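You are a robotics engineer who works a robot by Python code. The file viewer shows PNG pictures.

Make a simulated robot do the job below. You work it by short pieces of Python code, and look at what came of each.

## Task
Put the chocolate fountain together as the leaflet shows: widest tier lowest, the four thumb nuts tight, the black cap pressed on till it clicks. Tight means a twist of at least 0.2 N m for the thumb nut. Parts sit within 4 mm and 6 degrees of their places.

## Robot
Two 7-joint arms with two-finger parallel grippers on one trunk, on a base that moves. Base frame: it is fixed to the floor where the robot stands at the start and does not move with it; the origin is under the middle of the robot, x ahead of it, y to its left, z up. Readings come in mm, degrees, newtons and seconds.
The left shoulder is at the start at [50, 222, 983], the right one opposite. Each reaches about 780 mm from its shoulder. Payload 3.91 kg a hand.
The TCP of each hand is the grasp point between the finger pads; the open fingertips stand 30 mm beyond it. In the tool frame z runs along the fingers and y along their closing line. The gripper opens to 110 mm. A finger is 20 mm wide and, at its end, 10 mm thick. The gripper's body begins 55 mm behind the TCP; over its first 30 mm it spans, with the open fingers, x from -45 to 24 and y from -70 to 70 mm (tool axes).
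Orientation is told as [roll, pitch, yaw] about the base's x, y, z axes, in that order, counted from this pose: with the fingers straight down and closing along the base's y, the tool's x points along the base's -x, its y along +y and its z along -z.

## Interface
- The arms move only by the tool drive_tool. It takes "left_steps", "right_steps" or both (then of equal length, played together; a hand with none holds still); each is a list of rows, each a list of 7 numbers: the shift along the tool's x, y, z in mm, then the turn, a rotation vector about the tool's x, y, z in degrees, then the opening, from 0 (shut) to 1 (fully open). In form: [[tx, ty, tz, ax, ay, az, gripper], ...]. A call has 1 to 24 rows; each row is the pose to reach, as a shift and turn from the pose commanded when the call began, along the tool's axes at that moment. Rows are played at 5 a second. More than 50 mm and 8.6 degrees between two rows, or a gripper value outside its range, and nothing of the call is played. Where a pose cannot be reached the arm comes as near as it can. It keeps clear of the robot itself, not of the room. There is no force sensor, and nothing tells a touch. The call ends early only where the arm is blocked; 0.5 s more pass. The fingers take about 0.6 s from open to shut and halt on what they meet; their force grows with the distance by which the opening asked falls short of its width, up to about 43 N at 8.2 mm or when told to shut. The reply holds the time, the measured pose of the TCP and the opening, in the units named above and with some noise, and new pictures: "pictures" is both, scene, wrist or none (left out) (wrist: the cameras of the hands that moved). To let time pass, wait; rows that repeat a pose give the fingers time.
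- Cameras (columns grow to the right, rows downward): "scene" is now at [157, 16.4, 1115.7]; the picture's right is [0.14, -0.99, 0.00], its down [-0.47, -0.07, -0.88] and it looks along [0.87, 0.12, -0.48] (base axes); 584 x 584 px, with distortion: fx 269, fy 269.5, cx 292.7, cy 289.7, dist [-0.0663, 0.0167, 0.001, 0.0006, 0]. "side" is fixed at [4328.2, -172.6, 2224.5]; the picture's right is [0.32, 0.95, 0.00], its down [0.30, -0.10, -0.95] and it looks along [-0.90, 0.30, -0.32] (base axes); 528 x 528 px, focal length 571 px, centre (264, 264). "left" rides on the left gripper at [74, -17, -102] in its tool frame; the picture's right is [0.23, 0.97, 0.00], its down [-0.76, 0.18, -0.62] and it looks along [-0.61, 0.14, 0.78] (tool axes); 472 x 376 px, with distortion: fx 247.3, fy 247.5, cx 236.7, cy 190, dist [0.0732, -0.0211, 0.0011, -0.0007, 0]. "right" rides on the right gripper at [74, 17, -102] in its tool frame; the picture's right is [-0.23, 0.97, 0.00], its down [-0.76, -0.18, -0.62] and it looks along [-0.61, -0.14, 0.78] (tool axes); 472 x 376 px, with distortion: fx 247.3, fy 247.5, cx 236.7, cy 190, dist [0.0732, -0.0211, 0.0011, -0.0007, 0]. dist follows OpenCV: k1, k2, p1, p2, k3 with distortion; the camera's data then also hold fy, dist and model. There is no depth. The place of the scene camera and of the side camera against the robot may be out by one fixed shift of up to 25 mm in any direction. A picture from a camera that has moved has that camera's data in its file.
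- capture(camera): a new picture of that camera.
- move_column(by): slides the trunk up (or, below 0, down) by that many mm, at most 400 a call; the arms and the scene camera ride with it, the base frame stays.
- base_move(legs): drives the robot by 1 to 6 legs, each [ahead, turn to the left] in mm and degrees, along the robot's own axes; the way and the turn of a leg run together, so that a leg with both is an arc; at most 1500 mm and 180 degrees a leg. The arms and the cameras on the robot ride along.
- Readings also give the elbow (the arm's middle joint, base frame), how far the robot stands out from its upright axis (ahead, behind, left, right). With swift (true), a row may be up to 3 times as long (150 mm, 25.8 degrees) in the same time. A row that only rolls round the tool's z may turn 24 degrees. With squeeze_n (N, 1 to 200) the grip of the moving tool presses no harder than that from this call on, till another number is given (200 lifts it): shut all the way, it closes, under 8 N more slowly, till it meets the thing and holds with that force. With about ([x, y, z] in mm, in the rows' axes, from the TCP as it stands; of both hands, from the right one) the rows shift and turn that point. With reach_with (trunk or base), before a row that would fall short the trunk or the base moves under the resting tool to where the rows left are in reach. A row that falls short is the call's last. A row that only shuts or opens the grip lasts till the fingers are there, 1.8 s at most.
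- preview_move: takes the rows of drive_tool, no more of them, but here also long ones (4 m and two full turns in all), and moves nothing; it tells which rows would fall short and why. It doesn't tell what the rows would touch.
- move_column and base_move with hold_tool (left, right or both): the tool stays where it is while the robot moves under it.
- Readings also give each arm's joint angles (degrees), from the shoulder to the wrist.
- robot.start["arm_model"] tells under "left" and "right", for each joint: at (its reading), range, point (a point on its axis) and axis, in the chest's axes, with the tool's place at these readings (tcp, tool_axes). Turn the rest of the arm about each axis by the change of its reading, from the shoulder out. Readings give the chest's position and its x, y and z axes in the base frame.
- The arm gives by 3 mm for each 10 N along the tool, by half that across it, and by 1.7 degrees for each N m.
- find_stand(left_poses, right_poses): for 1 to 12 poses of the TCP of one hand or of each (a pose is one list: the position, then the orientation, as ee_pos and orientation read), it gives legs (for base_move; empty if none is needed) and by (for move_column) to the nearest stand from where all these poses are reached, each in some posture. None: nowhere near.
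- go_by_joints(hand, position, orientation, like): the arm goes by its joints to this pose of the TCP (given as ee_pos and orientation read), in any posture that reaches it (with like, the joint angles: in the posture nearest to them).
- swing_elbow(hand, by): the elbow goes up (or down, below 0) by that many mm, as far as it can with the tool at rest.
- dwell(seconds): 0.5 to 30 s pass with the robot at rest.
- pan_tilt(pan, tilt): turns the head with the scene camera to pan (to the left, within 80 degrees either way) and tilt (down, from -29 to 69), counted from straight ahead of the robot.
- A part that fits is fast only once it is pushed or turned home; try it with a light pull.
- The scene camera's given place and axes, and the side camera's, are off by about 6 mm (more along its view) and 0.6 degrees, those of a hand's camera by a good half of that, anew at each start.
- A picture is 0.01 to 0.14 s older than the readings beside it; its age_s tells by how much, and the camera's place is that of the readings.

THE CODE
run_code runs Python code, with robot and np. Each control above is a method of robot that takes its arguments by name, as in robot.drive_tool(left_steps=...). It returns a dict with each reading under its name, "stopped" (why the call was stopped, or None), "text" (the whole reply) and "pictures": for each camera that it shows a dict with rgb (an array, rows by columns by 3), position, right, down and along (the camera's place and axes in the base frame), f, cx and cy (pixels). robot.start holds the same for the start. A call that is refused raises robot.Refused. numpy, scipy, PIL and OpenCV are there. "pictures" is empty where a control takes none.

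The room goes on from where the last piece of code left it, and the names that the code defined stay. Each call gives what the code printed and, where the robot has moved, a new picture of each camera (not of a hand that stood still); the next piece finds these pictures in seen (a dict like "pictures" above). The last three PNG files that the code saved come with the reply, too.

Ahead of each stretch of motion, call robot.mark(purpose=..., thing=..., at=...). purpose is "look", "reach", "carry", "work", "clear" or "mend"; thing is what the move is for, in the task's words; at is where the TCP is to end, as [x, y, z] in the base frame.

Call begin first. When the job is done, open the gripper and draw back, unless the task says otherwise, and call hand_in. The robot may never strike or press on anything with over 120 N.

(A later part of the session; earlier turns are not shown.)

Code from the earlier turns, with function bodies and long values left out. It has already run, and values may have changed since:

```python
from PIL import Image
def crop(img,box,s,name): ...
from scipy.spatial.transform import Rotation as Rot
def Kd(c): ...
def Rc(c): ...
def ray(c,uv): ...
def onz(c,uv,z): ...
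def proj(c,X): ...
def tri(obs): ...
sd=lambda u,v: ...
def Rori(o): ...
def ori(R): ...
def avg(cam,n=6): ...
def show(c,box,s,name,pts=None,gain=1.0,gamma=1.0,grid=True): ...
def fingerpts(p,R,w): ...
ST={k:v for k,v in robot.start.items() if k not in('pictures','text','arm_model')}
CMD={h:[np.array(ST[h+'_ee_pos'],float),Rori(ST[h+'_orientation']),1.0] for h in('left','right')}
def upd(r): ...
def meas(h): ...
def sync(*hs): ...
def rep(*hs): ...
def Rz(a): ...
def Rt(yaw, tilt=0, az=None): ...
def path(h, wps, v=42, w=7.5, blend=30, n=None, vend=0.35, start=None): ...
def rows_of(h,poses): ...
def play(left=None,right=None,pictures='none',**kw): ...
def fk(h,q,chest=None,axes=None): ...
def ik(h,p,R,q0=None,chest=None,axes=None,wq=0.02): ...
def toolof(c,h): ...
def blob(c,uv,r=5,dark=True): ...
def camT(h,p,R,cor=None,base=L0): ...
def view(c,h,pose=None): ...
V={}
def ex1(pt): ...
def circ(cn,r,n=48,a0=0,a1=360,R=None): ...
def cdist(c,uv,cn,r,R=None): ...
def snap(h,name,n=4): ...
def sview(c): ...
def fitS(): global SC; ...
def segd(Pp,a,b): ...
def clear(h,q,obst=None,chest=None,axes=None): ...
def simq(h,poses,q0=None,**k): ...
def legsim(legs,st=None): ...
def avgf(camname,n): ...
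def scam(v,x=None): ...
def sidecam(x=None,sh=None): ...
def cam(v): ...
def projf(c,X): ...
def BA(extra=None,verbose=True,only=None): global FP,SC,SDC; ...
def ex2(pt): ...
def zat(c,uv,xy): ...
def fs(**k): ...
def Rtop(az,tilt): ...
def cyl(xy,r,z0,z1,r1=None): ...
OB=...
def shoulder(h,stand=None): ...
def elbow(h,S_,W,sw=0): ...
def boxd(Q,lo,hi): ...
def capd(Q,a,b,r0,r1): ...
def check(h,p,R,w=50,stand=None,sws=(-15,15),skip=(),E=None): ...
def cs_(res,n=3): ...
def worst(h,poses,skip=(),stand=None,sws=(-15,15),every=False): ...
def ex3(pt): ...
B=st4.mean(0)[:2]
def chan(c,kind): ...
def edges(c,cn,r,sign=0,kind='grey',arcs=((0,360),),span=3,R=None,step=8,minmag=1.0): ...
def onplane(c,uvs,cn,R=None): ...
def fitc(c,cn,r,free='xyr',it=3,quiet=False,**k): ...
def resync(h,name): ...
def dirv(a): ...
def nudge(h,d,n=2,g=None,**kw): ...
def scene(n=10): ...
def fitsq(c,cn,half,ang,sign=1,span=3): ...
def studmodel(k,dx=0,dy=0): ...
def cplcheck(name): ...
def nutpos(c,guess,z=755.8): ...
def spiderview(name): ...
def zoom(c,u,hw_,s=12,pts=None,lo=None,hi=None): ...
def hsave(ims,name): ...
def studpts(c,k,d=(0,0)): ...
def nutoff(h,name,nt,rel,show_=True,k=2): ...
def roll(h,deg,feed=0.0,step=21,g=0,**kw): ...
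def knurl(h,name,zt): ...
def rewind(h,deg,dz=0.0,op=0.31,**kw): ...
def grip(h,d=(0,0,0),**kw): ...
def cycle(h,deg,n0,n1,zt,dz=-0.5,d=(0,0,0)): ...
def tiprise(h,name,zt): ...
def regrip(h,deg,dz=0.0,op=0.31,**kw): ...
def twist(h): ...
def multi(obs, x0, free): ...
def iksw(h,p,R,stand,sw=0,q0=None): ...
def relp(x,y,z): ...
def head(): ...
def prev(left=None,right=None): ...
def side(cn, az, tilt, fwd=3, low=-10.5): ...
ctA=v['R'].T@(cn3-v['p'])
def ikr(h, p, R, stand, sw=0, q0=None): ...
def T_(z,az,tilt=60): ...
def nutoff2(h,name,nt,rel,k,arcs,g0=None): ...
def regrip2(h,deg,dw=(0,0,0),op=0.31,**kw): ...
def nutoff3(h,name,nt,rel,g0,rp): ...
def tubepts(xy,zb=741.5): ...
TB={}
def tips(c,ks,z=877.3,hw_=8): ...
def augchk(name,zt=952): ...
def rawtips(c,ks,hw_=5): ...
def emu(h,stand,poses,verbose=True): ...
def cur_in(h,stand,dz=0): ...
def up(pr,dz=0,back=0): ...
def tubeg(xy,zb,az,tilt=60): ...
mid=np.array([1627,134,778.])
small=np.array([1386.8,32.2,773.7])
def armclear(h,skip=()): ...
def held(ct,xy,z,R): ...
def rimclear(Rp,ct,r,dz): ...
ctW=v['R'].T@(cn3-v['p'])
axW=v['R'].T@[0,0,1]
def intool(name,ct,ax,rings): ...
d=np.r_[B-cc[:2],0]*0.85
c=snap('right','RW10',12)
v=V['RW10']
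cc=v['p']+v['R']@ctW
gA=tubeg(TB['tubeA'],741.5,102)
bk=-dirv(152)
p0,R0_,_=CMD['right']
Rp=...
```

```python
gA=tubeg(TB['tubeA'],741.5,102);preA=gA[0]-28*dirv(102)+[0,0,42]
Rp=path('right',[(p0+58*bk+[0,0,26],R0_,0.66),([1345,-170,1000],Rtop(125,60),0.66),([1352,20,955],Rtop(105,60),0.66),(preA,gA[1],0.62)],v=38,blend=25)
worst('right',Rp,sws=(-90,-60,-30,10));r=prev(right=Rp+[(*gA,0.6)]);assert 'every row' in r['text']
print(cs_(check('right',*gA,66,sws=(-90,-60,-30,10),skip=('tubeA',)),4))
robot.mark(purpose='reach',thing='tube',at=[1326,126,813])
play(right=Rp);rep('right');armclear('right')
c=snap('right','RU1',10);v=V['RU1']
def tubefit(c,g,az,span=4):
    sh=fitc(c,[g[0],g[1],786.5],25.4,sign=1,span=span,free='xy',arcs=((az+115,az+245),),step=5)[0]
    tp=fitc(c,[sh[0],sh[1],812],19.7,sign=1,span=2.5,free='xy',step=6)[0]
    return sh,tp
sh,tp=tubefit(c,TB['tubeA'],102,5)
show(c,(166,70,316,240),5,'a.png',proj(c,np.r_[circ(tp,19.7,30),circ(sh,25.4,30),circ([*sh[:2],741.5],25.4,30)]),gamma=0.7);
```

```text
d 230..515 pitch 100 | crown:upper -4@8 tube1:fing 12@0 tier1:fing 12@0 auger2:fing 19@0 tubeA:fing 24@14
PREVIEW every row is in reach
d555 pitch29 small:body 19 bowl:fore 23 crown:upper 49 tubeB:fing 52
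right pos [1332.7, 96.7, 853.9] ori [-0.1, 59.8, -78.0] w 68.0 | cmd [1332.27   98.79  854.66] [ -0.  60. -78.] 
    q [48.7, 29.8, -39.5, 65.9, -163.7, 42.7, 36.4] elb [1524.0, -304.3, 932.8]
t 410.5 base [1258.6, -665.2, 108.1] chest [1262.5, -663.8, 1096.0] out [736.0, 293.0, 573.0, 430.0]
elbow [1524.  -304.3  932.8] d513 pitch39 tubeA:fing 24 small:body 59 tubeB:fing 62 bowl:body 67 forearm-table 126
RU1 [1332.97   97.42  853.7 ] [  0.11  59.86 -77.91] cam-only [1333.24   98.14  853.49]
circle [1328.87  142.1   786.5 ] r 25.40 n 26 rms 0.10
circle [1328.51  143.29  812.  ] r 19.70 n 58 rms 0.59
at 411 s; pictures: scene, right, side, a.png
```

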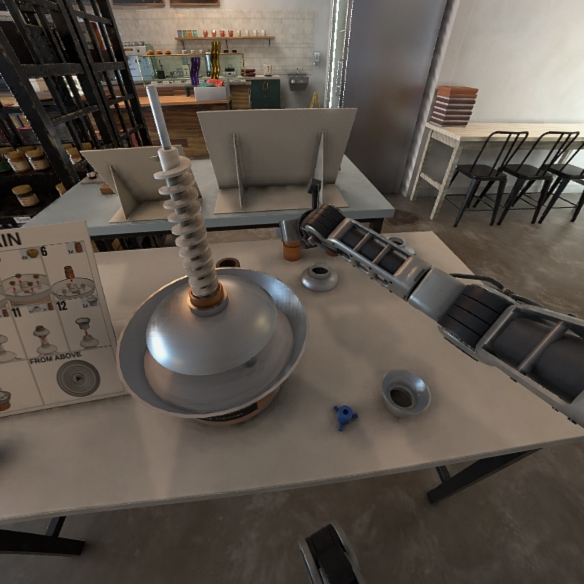

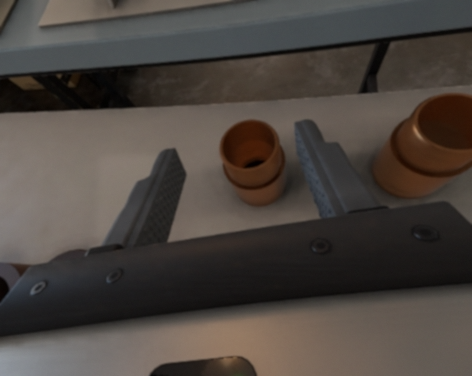

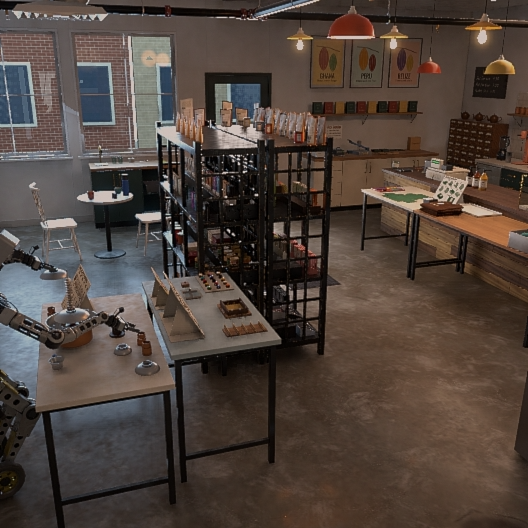

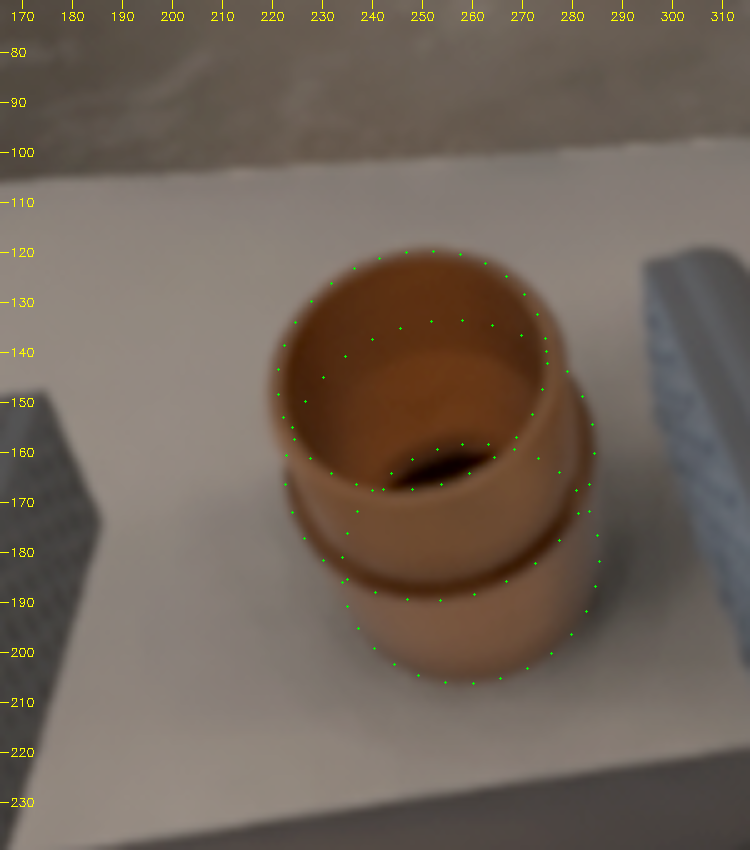

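```python
def tubeg(xy,zb,az,tilt=60): return side([xy[0],xy[1],zb+70.5],az,tilt,fwd=9,low=-22.5)
X=sh*0.7+tp*0.3;gA=tubeg(X,741.5,102);resync('right','RU1')
Rp=path('right',[(gA[0]-10*dirv(102)+[0,0,9],gA[1],0.58),(*gA,0.56)],v=24,blend=10);r=prev(right=Rp);assert 'every row' in r['text']
play(right=Rp);armclear('right',('tubeA',))
c=snap('right','RU2',10);v=V['RU2'];sh,tp=tubefit(c,X,102,5)
cur=v['R'].T@(sh-v['p']);want=gA[1].T@(np.array([X[0],X[1],786.5])-gA[0]);print('shoulder in tool',cur,'wanted',want)
show(c,(166,90,316,240),5,'a.png',proj(c,np.r_[circ(tp,19.7,30),circ(sh,25.4,30),circ([*sh[:2],741.5],25.4,30)]),gamma=0.7);
```

```text
PREVIEW every row is in reach
elbow [1481.2 -293.2  942.1] d557 pitch26 small:body 22 tubeB:fing 49 bowl:fore 60 table 62 forearm-table 120
RU2 [1329.9   131.39  815.41] [  0.31  60.25 -77.71] cam-only [1329.69  132.28  815.63]
circle [1329.77  142.11  786.5 ] r 25.40 n 26 rms 0.07
circle [1329.21  143.51  812.  ] r 19.70 n 56 rms 0.48
shoulder in tool [-19.89   2.03  23.47] wanted [-17.1   -0.    23.71]
at 413 s; pictures: scene, right, side, a.png
```

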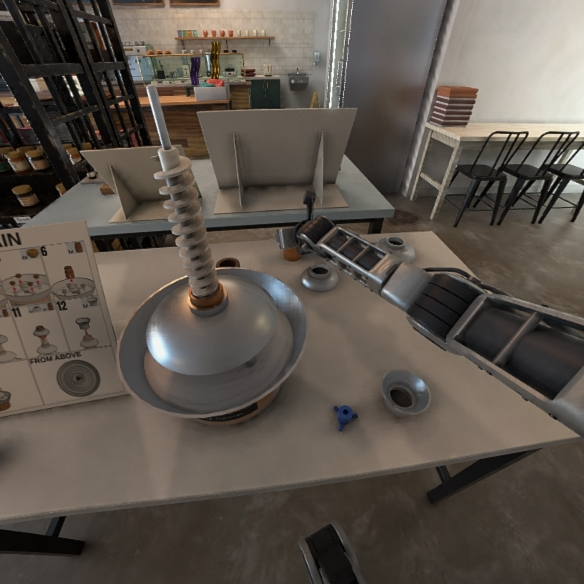

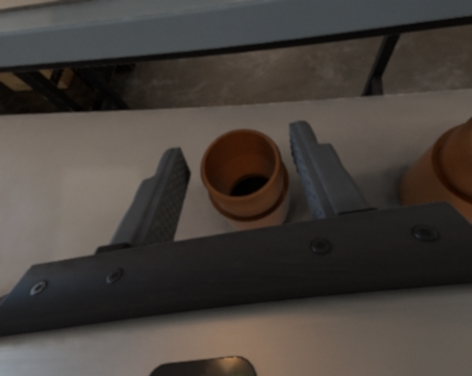

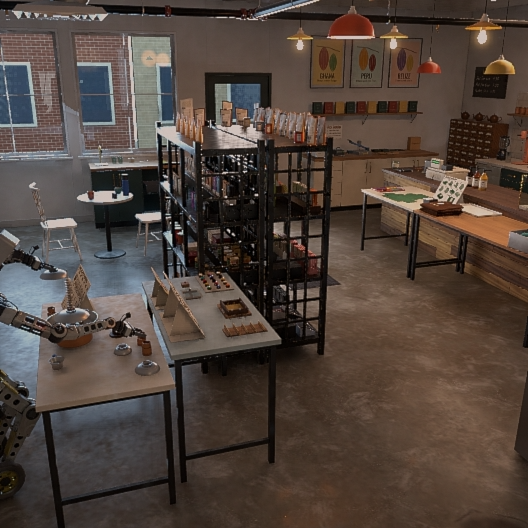

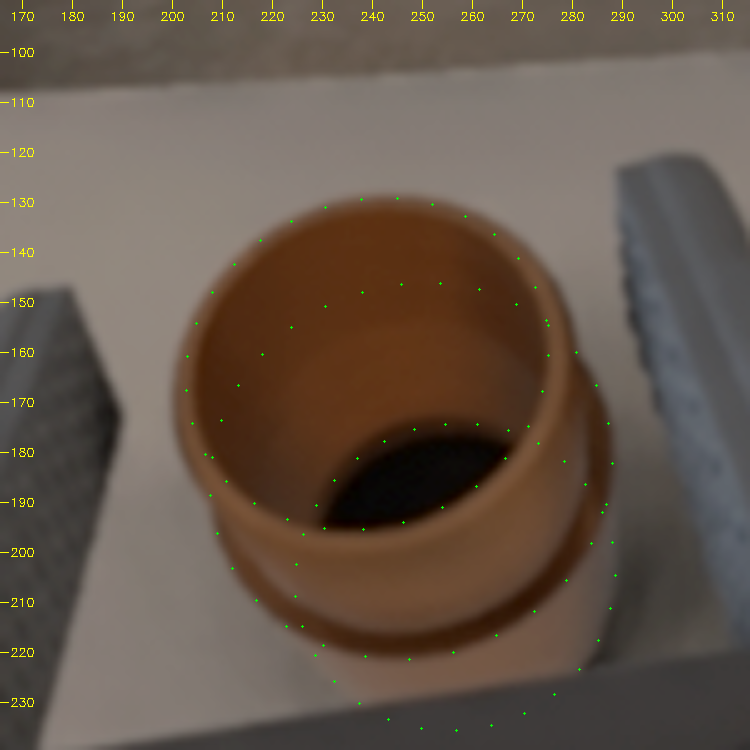

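```python
grip('right',(-2.0,1.9,0));print(ST['right_width'])
c=snap('right','RU3',10);v=V['RU3'];sh=fitc(c,sh,25.4,sign=1,span=3,free='xy',arcs=((237,327),),step=4)[0]
tp=fitc(c,[sh[0],sh[1],812],19.7,sign=1,span=2,free='xy',step=6)[0]
stU=v['R'].T@(sh-v['p']);axU=v['R'].T@[0,0,1];btU=stU-45*axU;print('shoulder in tool',stU,'bottom',btU,'top',v['R'].T@(tp-v['p']))
assert 40<ST['right_width']<46
show(c,(166,90,316,240),5,'a.png',proj(c,intool('RU3',stU,axU,[(25.4,0),(19.5,25.5),(22,23.5)])),gamma=0.7)
del OB['tubeA']
def level(R,ax):
    # lean R a little so that the held part's axis is upright
    return Rot.align_vectors([[0,0,1]],[R@ax])[0].as_matrix()@R
p0,R0_,_=CMD['right'];R1=level(Rtop(152,60),axU)
Rp=path('right',[(p0+[2,-8,75],R0_,0),([1325,-30,1120],Rtop(118,60),0),([1270,-160,1275],Rtop(140,60),0),(*held(btU,B+np.array([5,1]),1196,R1),0),(*held(btU,B,1165,R1),0),(*held(btU,B,1136,R1),0)],v=38,w=7.5,blend=30)
for p,R,g_ in Rp[-10:]: cc=p+R@btU;print(round(np.linalg.norm(cc[:2]-B)),round(cc[2]),end=' | ')
worst('right',Rp,sws=(-70,-30,0));r=prev(right=Rp);print(len(Rp))
```

```text
43.0
RU3 [1331.41  131.53  814.57] [ -0.34  60.51 -78.12] cam-only [1331.22  131.35  814.04]
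circle [1329.09  142.35  786.5 ] r 25.40 n 22 rms 0.03
circle [1328.91  143.76  812.  ] r 19.70 n 54 rms 0.45
shoulder in tool [-18.99   0.1   23.45] bottom [-58.16   0.23  45.6 ] top [ 3.91  0.14 12.13]
202 1098 | 178 1125 | 155 1152 | 132 1179 | 106 1200 | 70 1199 | 33 1197 | 5 1185 | 0 1151 | 0 1136 | d 348..548 pitch 112 | auger2:fing 15@20 small:body 38@0 bowl:fore 50@0 crown:upper 51@4 tubeB:body 63@0
PREVIEW every row is in reach
21
at 414 s; pictures: scene, right, side, a.png
```

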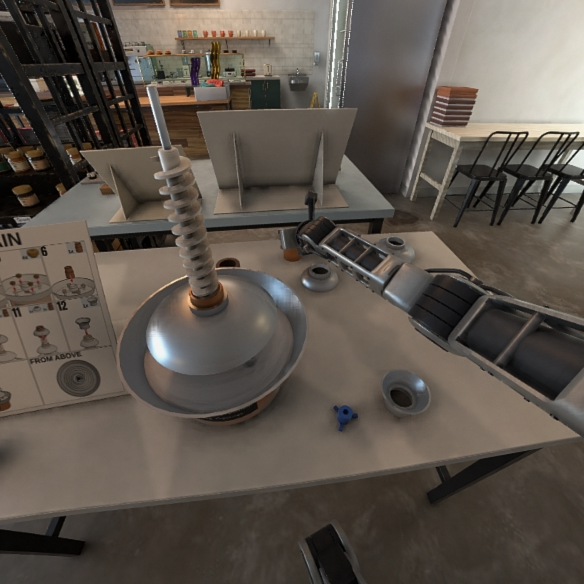

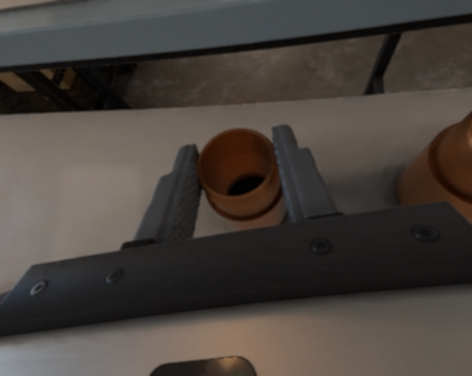

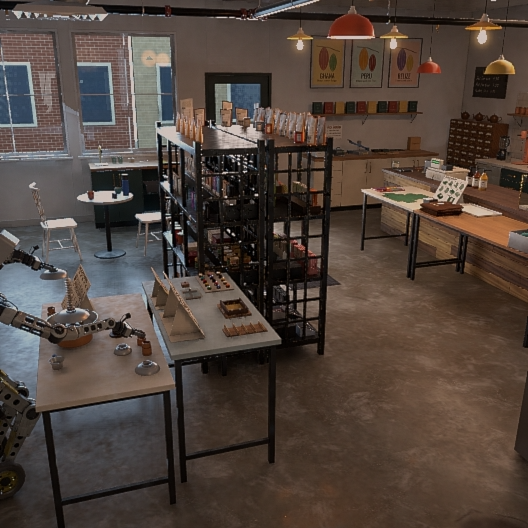

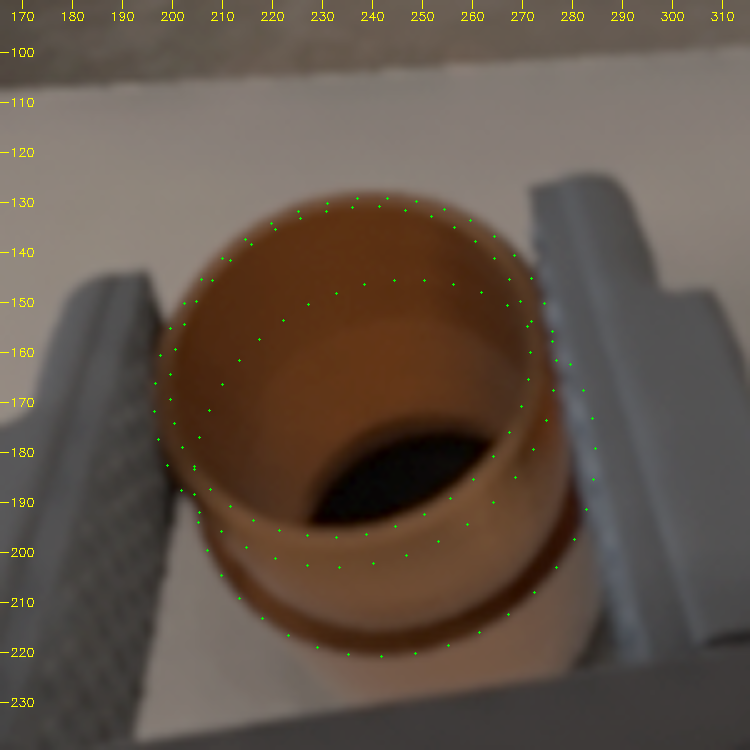

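```python
robot.mark(purpose='carry',thing='tube',at=[1180,-224,1011])
Rp=path('right',[(p0+[2,-8,75],R0_,0),([1325,-30,1120],Rtop(118,60),0),([1270,-160,1275],Rtop(140,60),0),(*held(btU,B,1195,R1),0)],v=38,w=7.5,blend=30)
Rp+=path('right',[(*held(btU,B,1136,R1),0)],v=22,start=Rp[-1]);print(len(Rp))
play(right=Rp);rep('right');armclear('right')
c=snap('right','RU4',14);v=V['RU4'];bt=v['p']+v['R']@btU;print('bottom',bt,'axis',v['R']@axU)
show(c,(176,110,306,230),7,'a.png',proj(c,np.r_[intool('RU4',stU,axU,[(25.4,0),(19.5,27.3)]),circ([*B,1174.3],3.7,10)]),gamma=0.7,gain=1.4)
s=scene(12);u=proj(s,[[*B,1150]]);show(s,(u[0]-50,u[1]-70,u[0]+60,u[1]+60),7,'b.png',proj(s,np.r_[intool('RU4',stU,axU,[(25.4,0),(25.4,-45)]),circ([*B,1126.5],8,14)]));
```

```text
23
right pos [1179.1, -222.8, 1209.5] ori [-0.7, 60.3, -28.7] w 43.0 | cmd [1178.99 -223.37 1209.07] [ -0.34  60.51 -28.3 ] 
    q [82.6, 28.4, -33.9, 115.2, -110.2, 90.5, 29.8] elb [1501.1, -252.2, 1079.9]
t 418.7 base [1258.6, -665.2, 108.1] chest [1261.6, -663.5, 1097.7] out [489.0, 293.0, 574.0, 424.0]
elbow [1501.1 -252.2 1079.9] d348 pitch89 auger2:fing 22 bowl:upper 201 crown:upper 220 tier1:upper 230 forearm-table 273
RU4 [1178.57 -222.67 1209.69] [ -0.52  60.38 -28.57] cam-only [1178.03 -222.54 1209.88]
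bottom [1168.91 -217.62 1136.6 ] axis [-0.  0.  1.]
at 419 s; pictures: scene, right, side, a.png, b.png
```

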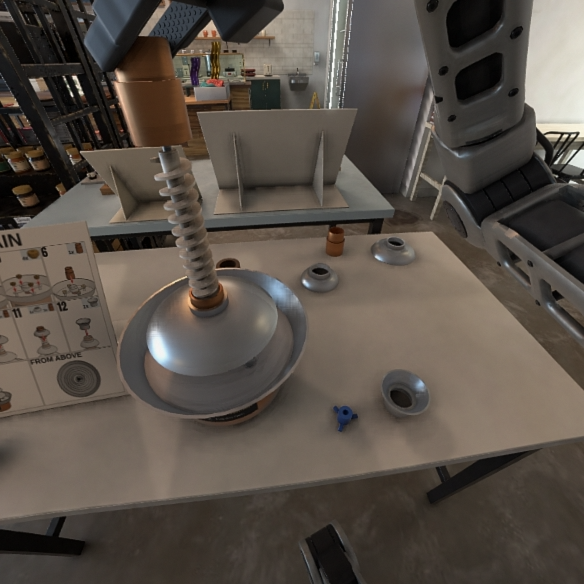

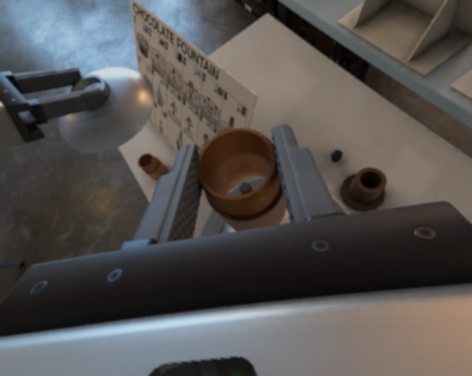

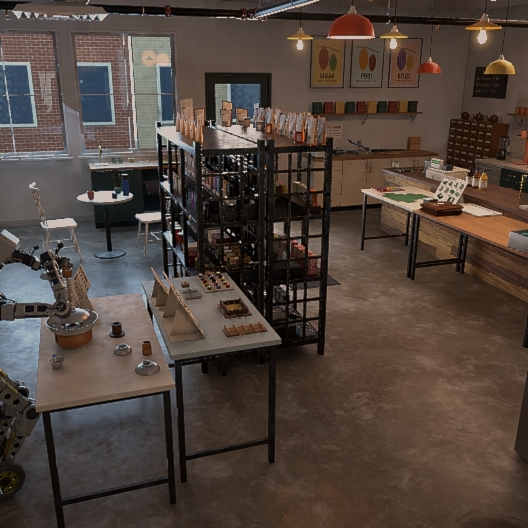

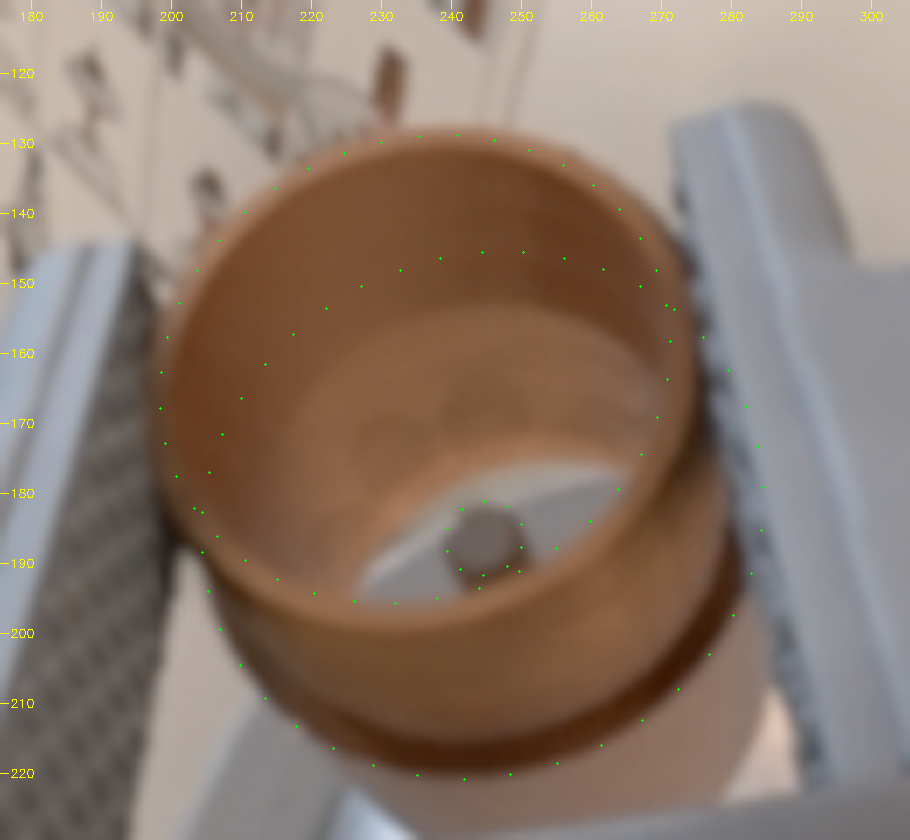

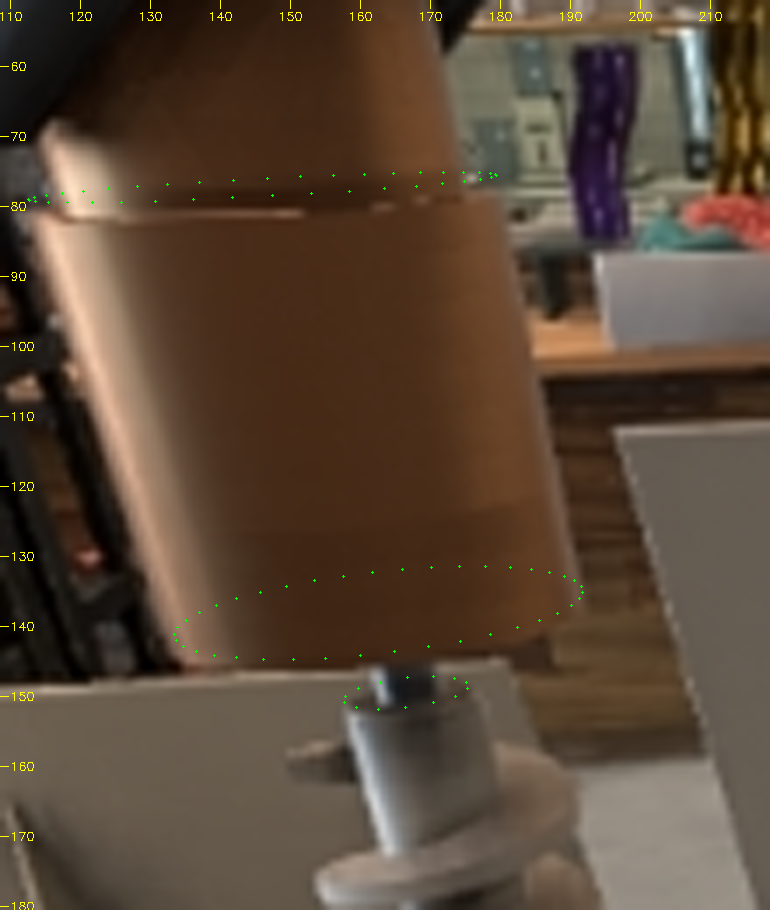

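```python
tipw=onz(c,(244.5,186.8),1174.3);print(tipw)
p0,R0_,_=CMD['right'];d=np.r_[tipw[:2]-bt[:2],0]*0.7
play(right=[(p0+d+[0,0,-z],R0_,0) for z in(8,18,24,29,34,42)])
c=snap('right','RU5',10);v=V['RU5'];bt=v['p']+v['R']@btU;print('bottom',bt,'axis',v['R']@axU,'lag',v['p'][2]-CMD['right'][0][2])
show(c,(176,110,306,230),7,'a.png',proj(c,np.r_[intool('RU5',stU,axU,[(25.4,0),(19.5,27.3)]),circ([*B,1174.3],3.7,10)]),gamma=0.7,gain=1.4);
```

```text
[1169.47 -218.43 1174.3 ]
RU5 [1179.02 -224.83 1168.13] [ -0.59  60.45 -28.69] cam-only [1179.64 -224.16 1168.36]
bottom [1169.27 -219.76 1095.05] axis [0. 0. 1.] lag 1.061440195588375
at 420 s; pictures: scene, right, side, a.png
```

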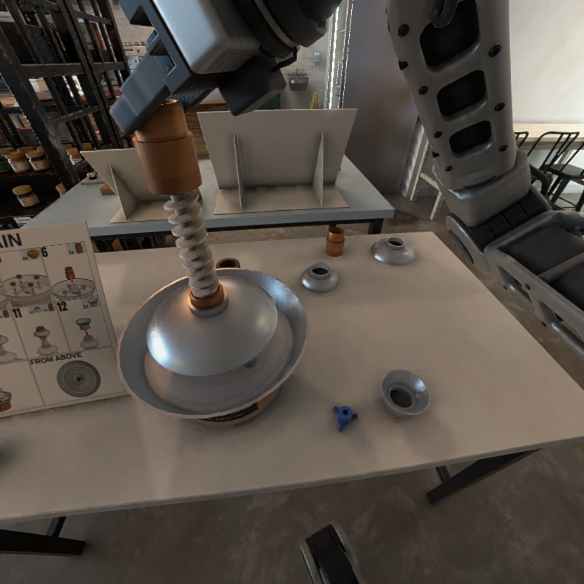

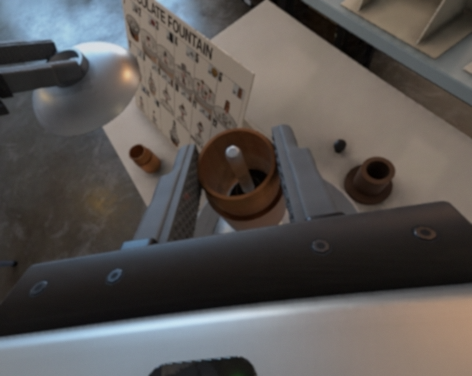

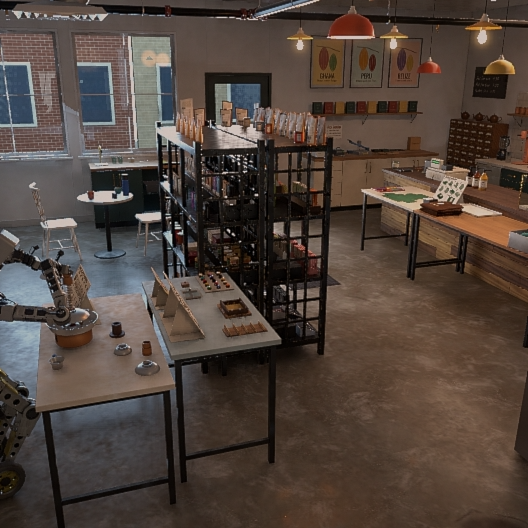

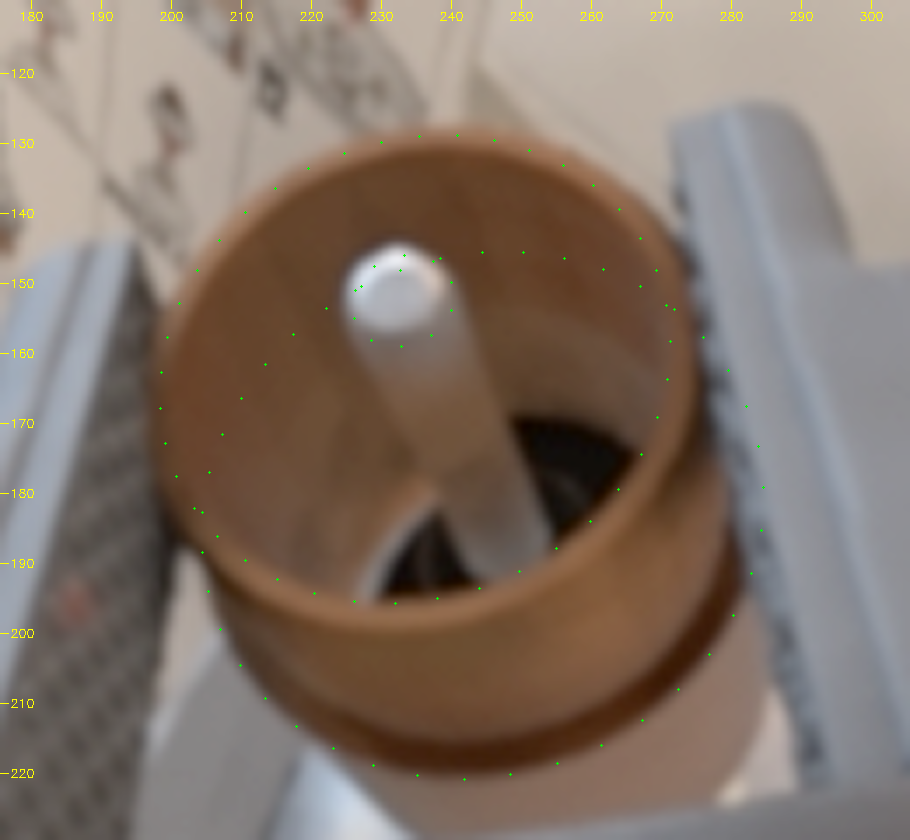

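```python
p0,R0_,_=CMD['right'];d=np.array([-0.2,1.1,0]);dz=959-bt[2]
play(right=path('right',[(p0+d+[0,0,-15],R0_,0),(p0+d+[0,0,dz],R0_,0)],v=20,blend=0));armclear('right')
c=snap('right','RU6',10);v=V['RU6'];bt=v['p']+v['R']@btU;print('bottom',bt,'axis',v['R']@axU,'lag',v['p'][2]-CMD['right'][0][2])
show(c,(166,90,316,240),5,'a.png',proj(c,np.r_[intool('RU6',stU,axU,[(25.4,0),(19.5,27.3)])]),gamma=0.7,gain=1.2)
s=scene(14);V['S_9']=s;u=proj(s,[[*B,960]]);show(s,(u[0]-40,u[1]-50,u[0]+40,u[1]+35),11,'b.png',proj(s,np.r_[intool('RU6',stU,axU,[(25.4,0),(25.4,-45)]),circ([*B,938],27.3,30),circ([*B,951.5],22,30)]));
```

```text
elbow [1557.8 -304.7  963.2] d283 pitch70 auger2:fing 1 tube1:fing 59 tier1:fing 72 crown:upper 114 forearm-table 156
RU6 [1179.64 -221.26 1034.87] [ -0.57  60.45 -28.69] cam-only [1179.69 -221.71 1035.14]
bottom [1169.91 -216.18  961.79] axis [-0.  0.  1.] lag 3.852201125806232
at 422 s; pictures: scene, right, side, a.png, b.png
```

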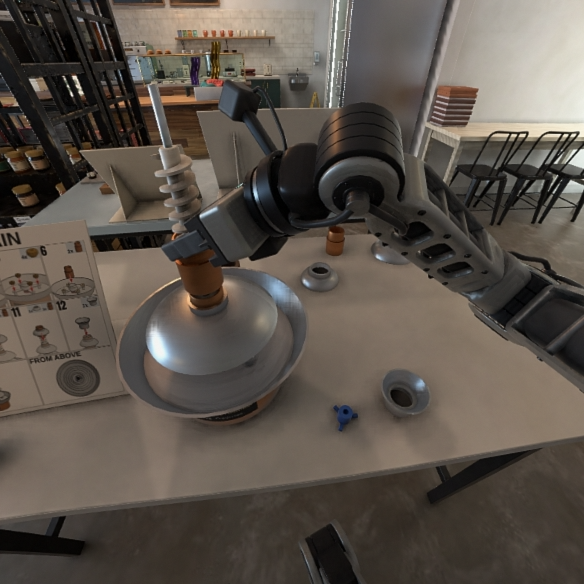

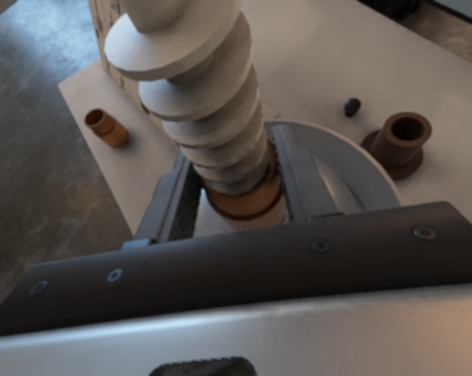

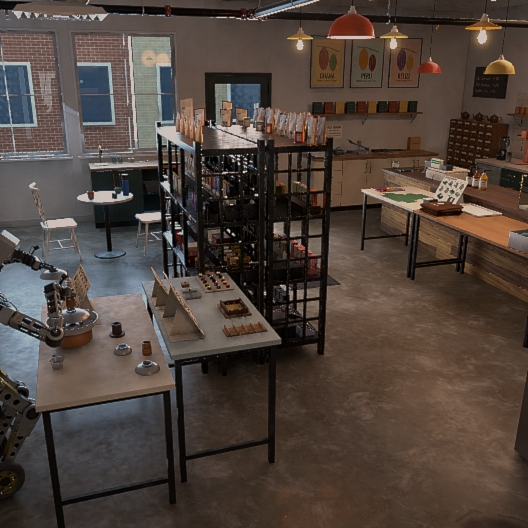

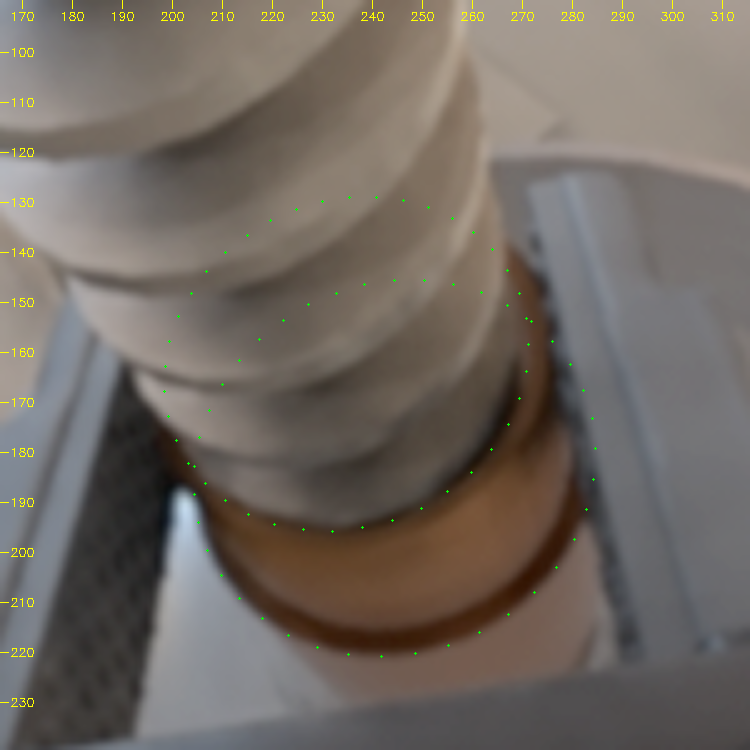

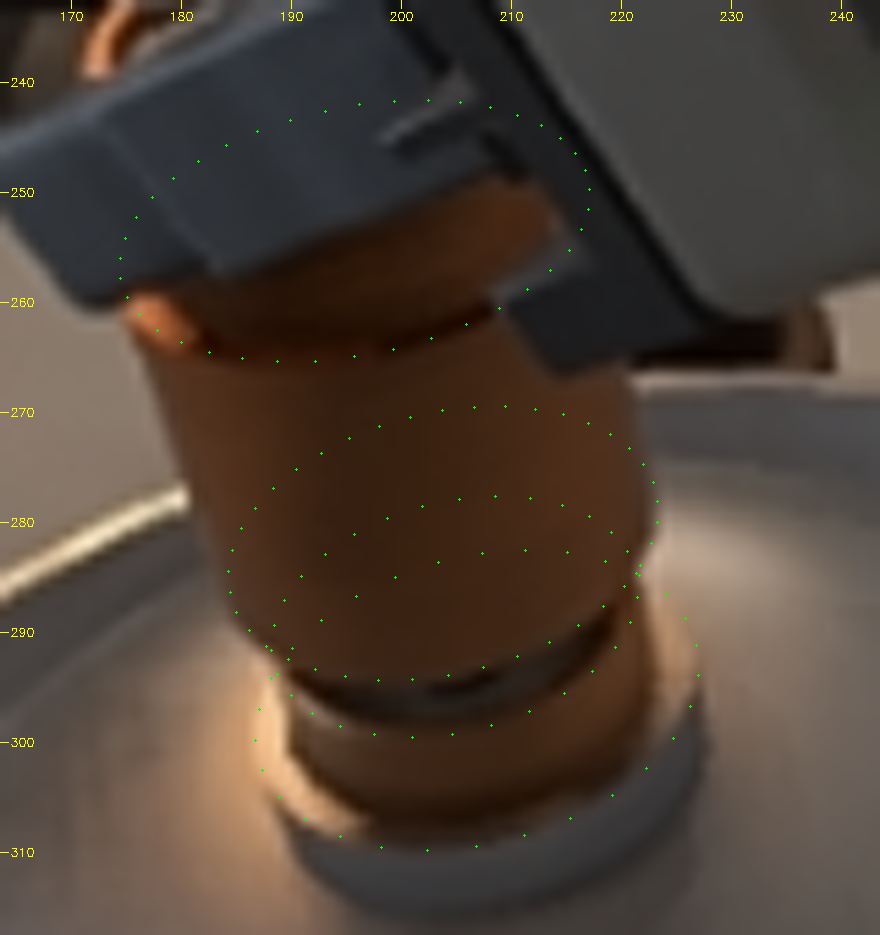

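```python
p0,R0_,_=CMD['right'];d=np.r_[B-bt[:2],0]*0.8
play(right=[(p0+d+[0,0,-z],R0_,0) for z in(2,5,8,11,15)])
c=snap('right','RU7',8);v=V['RU7'];bt=v['p']+v['R']@btU;print('bottom',bt,'axis',v['R']@axU,'lag',v['p'][2]-CMD['right'][0][2])
if bt[2]<949.5:
    nudge('right',[0,0,936.3-bt[2]],n=3)
    c=snap('right','RU8',8);v=V['RU8'];bt=v['p']+v['R']@btU;print('bottom',bt,'axis',v['R']@axU,'lag',v['p'][2]-CMD['right'][0][2])
show(c,(166,90,316,240),5,'a.png',proj(c,np.r_[intool('RU7' if 'RU8' not in V else 'RU8',stU,axU,[(25.4,0),(19.5,27.3)])]),gamma=0.7,gain=1.2)
s=scene(14);u=proj(s,[[*B,960]]);show(s,(u[0]-40,u[1]-50,u[0]+40,u[1]+35),11,'b.png',proj(s,np.r_[circ([*B,938],27.3,30),circ([*B,983],25.4,30)]));
```

```text
RU7 [1178.13 -223.93 1018.61] [  0.1   60.29 -28.13] cam-only [1178.06 -223.67 1018.83]
bottom [1168.77 -218.58  945.5 ] axis [-0.01 -0.    1.  ] lag 2.5948825487178055
RU8 [1178.46 -222.92 1012.21] [  0.25  60.81 -27.95] cam-only [1178.52 -222.74 1011.91]
bottom [1168.56 -217.18  939.2 ] axis [ 0.   -0.01  1.  ] lag 5.390384078034799
at 425 s; pictures: scene, right, side, a.png, b.png
```

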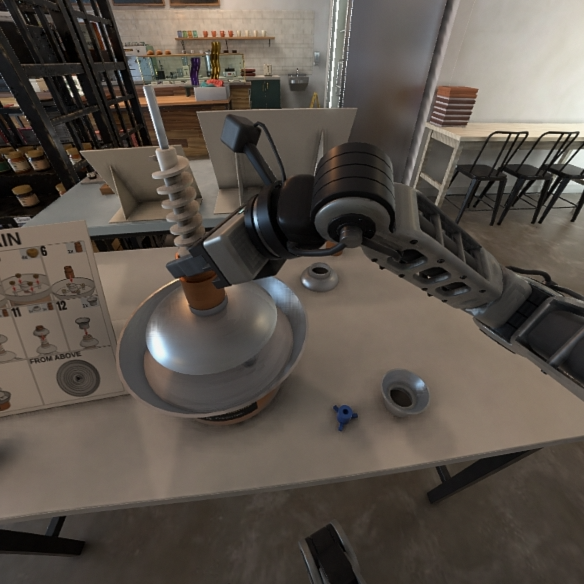

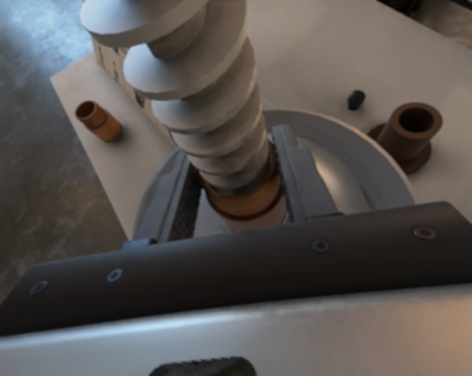

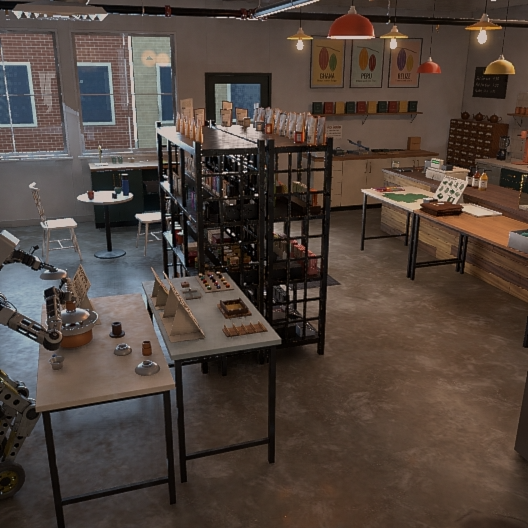

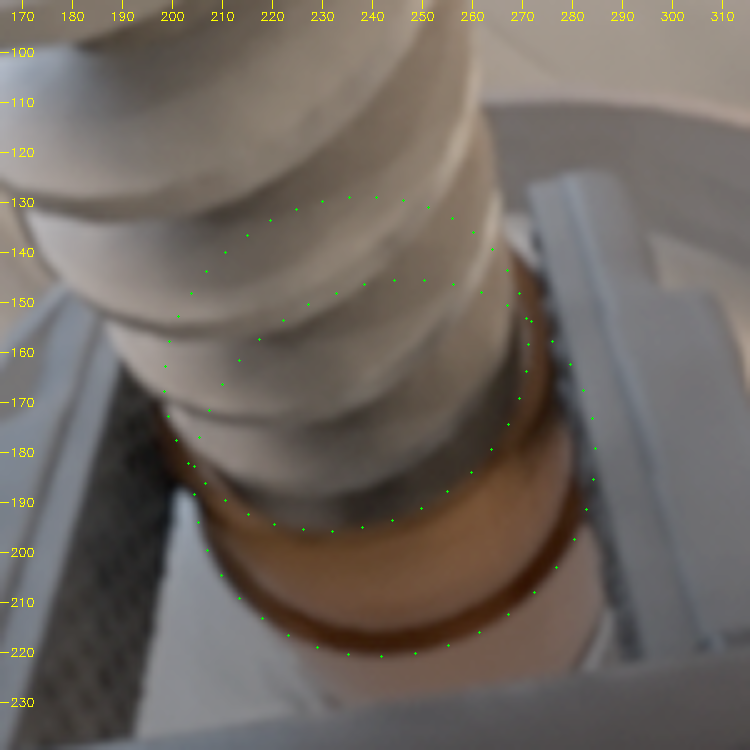

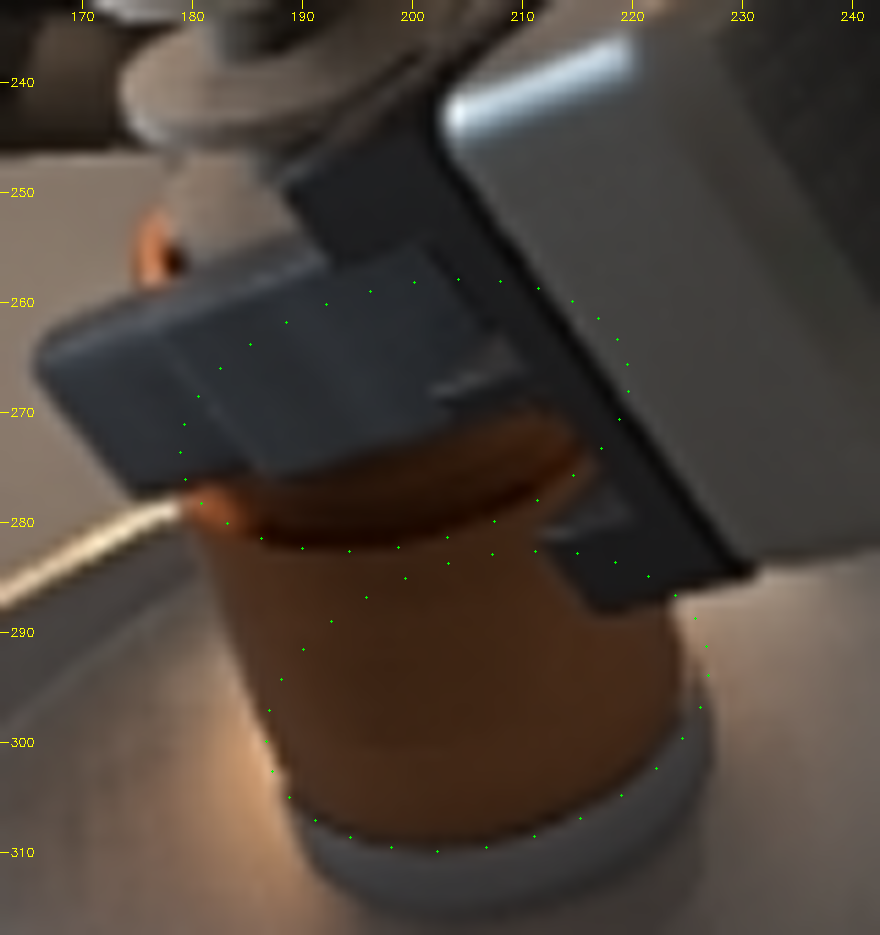

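```python
robot.mark(purpose='clear',thing='tube',at=[1232,-252,1035])
p0,R0_,_=CMD['right'];play(right=[(p0+[0,0,3],R0_,0.6)])
OB['tube2']=np.r_[cyl(B,25.4,938,983),cyl(B,22,983,1010.5)]
cL=snap('left','LB1',10);axA=V['LA3']['R'].T@[0,0,1]
show(cL,(86,60,356,250),4,'a.png',proj(cL,intool('LB1',ctA,axA,[(22.8,0),(27.3,0),(80,-40)])),gamma=0.8)
s=V['S_9'];u=proj(s,[mid]);X=onz(s,(396.3,241.3),778);print(X)
ims=[]
for P,r in((mid,66),(small,51)):
    u=proj(V['S_8'],[P]);ims.append(show(V['S_8'],(int(u[0])-32,int(u[1])-18,int(u[0])+32,int(u[1])+32),11,None,proj(V['S_8'],np.r_[circ(P,22.8,20),circ([P[0],P[1],742],r,40)])))
Image.fromarray(np.hstack(ims)).save('b.png')
CMD['left'][0],CMD['left'][1]=V['LB1']['p'].copy(),V['LB1']['R'].copy()
RL=level(Rtop(70,60),axA)
Lp=path('left',[([960,-290,1240],Rtop(88,60),0),([1060,-265,1258],Rtop(76,60),0),(*held(ctA,B,1238,RL),0)],v=32,blend=30)
Lp+=path('left',[(*held(ctA,B,1152,RL),0)],v=28,start=Lp[-1])
for p,R,g_ in Lp: cc=p+R@ctA;print(round(np.linalg.norm(cc[:2]-B)),round(cc[2]),end=' | ')
worst('left',Lp,sws=(-30,15))
gm=side(mid,80,60,5,-10.3);prem=gm[0]-28*dirv(80)+[0,0,38];p0,R0_,_=CMD['right']
Rp=path('right',[(p0+60*bk+[0,0,20],R0_,0.62),([1380,-160,1030],Rtop(122,60),0.66),([1570,20,950],Rtop(88,60),0.7),(prem,gm[1],0.7)],v=38,blend=25)
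worst('right',Rp,sws=(-60,-30,10));r=prev(Lp,Rp+[(*gm,0.66)]);print(len(Lp),len(Rp))
```

```text
LB1 [ 867.11 -317.67 1101.56] [ -0.29  59.98 -78.48] cam-only [ 866.73 -317.55 1101.32]
[1630.78  129.83  778.  ]
305 1103 | 286 1129 | 267 1155 | 248 1181 | 229 1207 | 206 1226 | 174 1232 | 142 1238 | 109 1242 | 77 1242 | 45 1240 | 13 1239 | 0 1238 | 0 1225 | 0 1204 | 0 1182 | 0 1161 | 0 1152 | d 271..395 pitch 94 | auger2:fing 6@17 tube2:fing 133@17 tube1:fing 191@17 leaf:fing 204@0 tier1:fing 204@17
d 230..523 pitch 89 | tube2:fing 10@0 auger2:fing 15@0 crown:upper 20@0 mid:fing 29@18 tube1:fing 42@0
PREVIEW every row is in reach
18 19
at 425 s; pictures: scene, right, side, a.png, b.png
```

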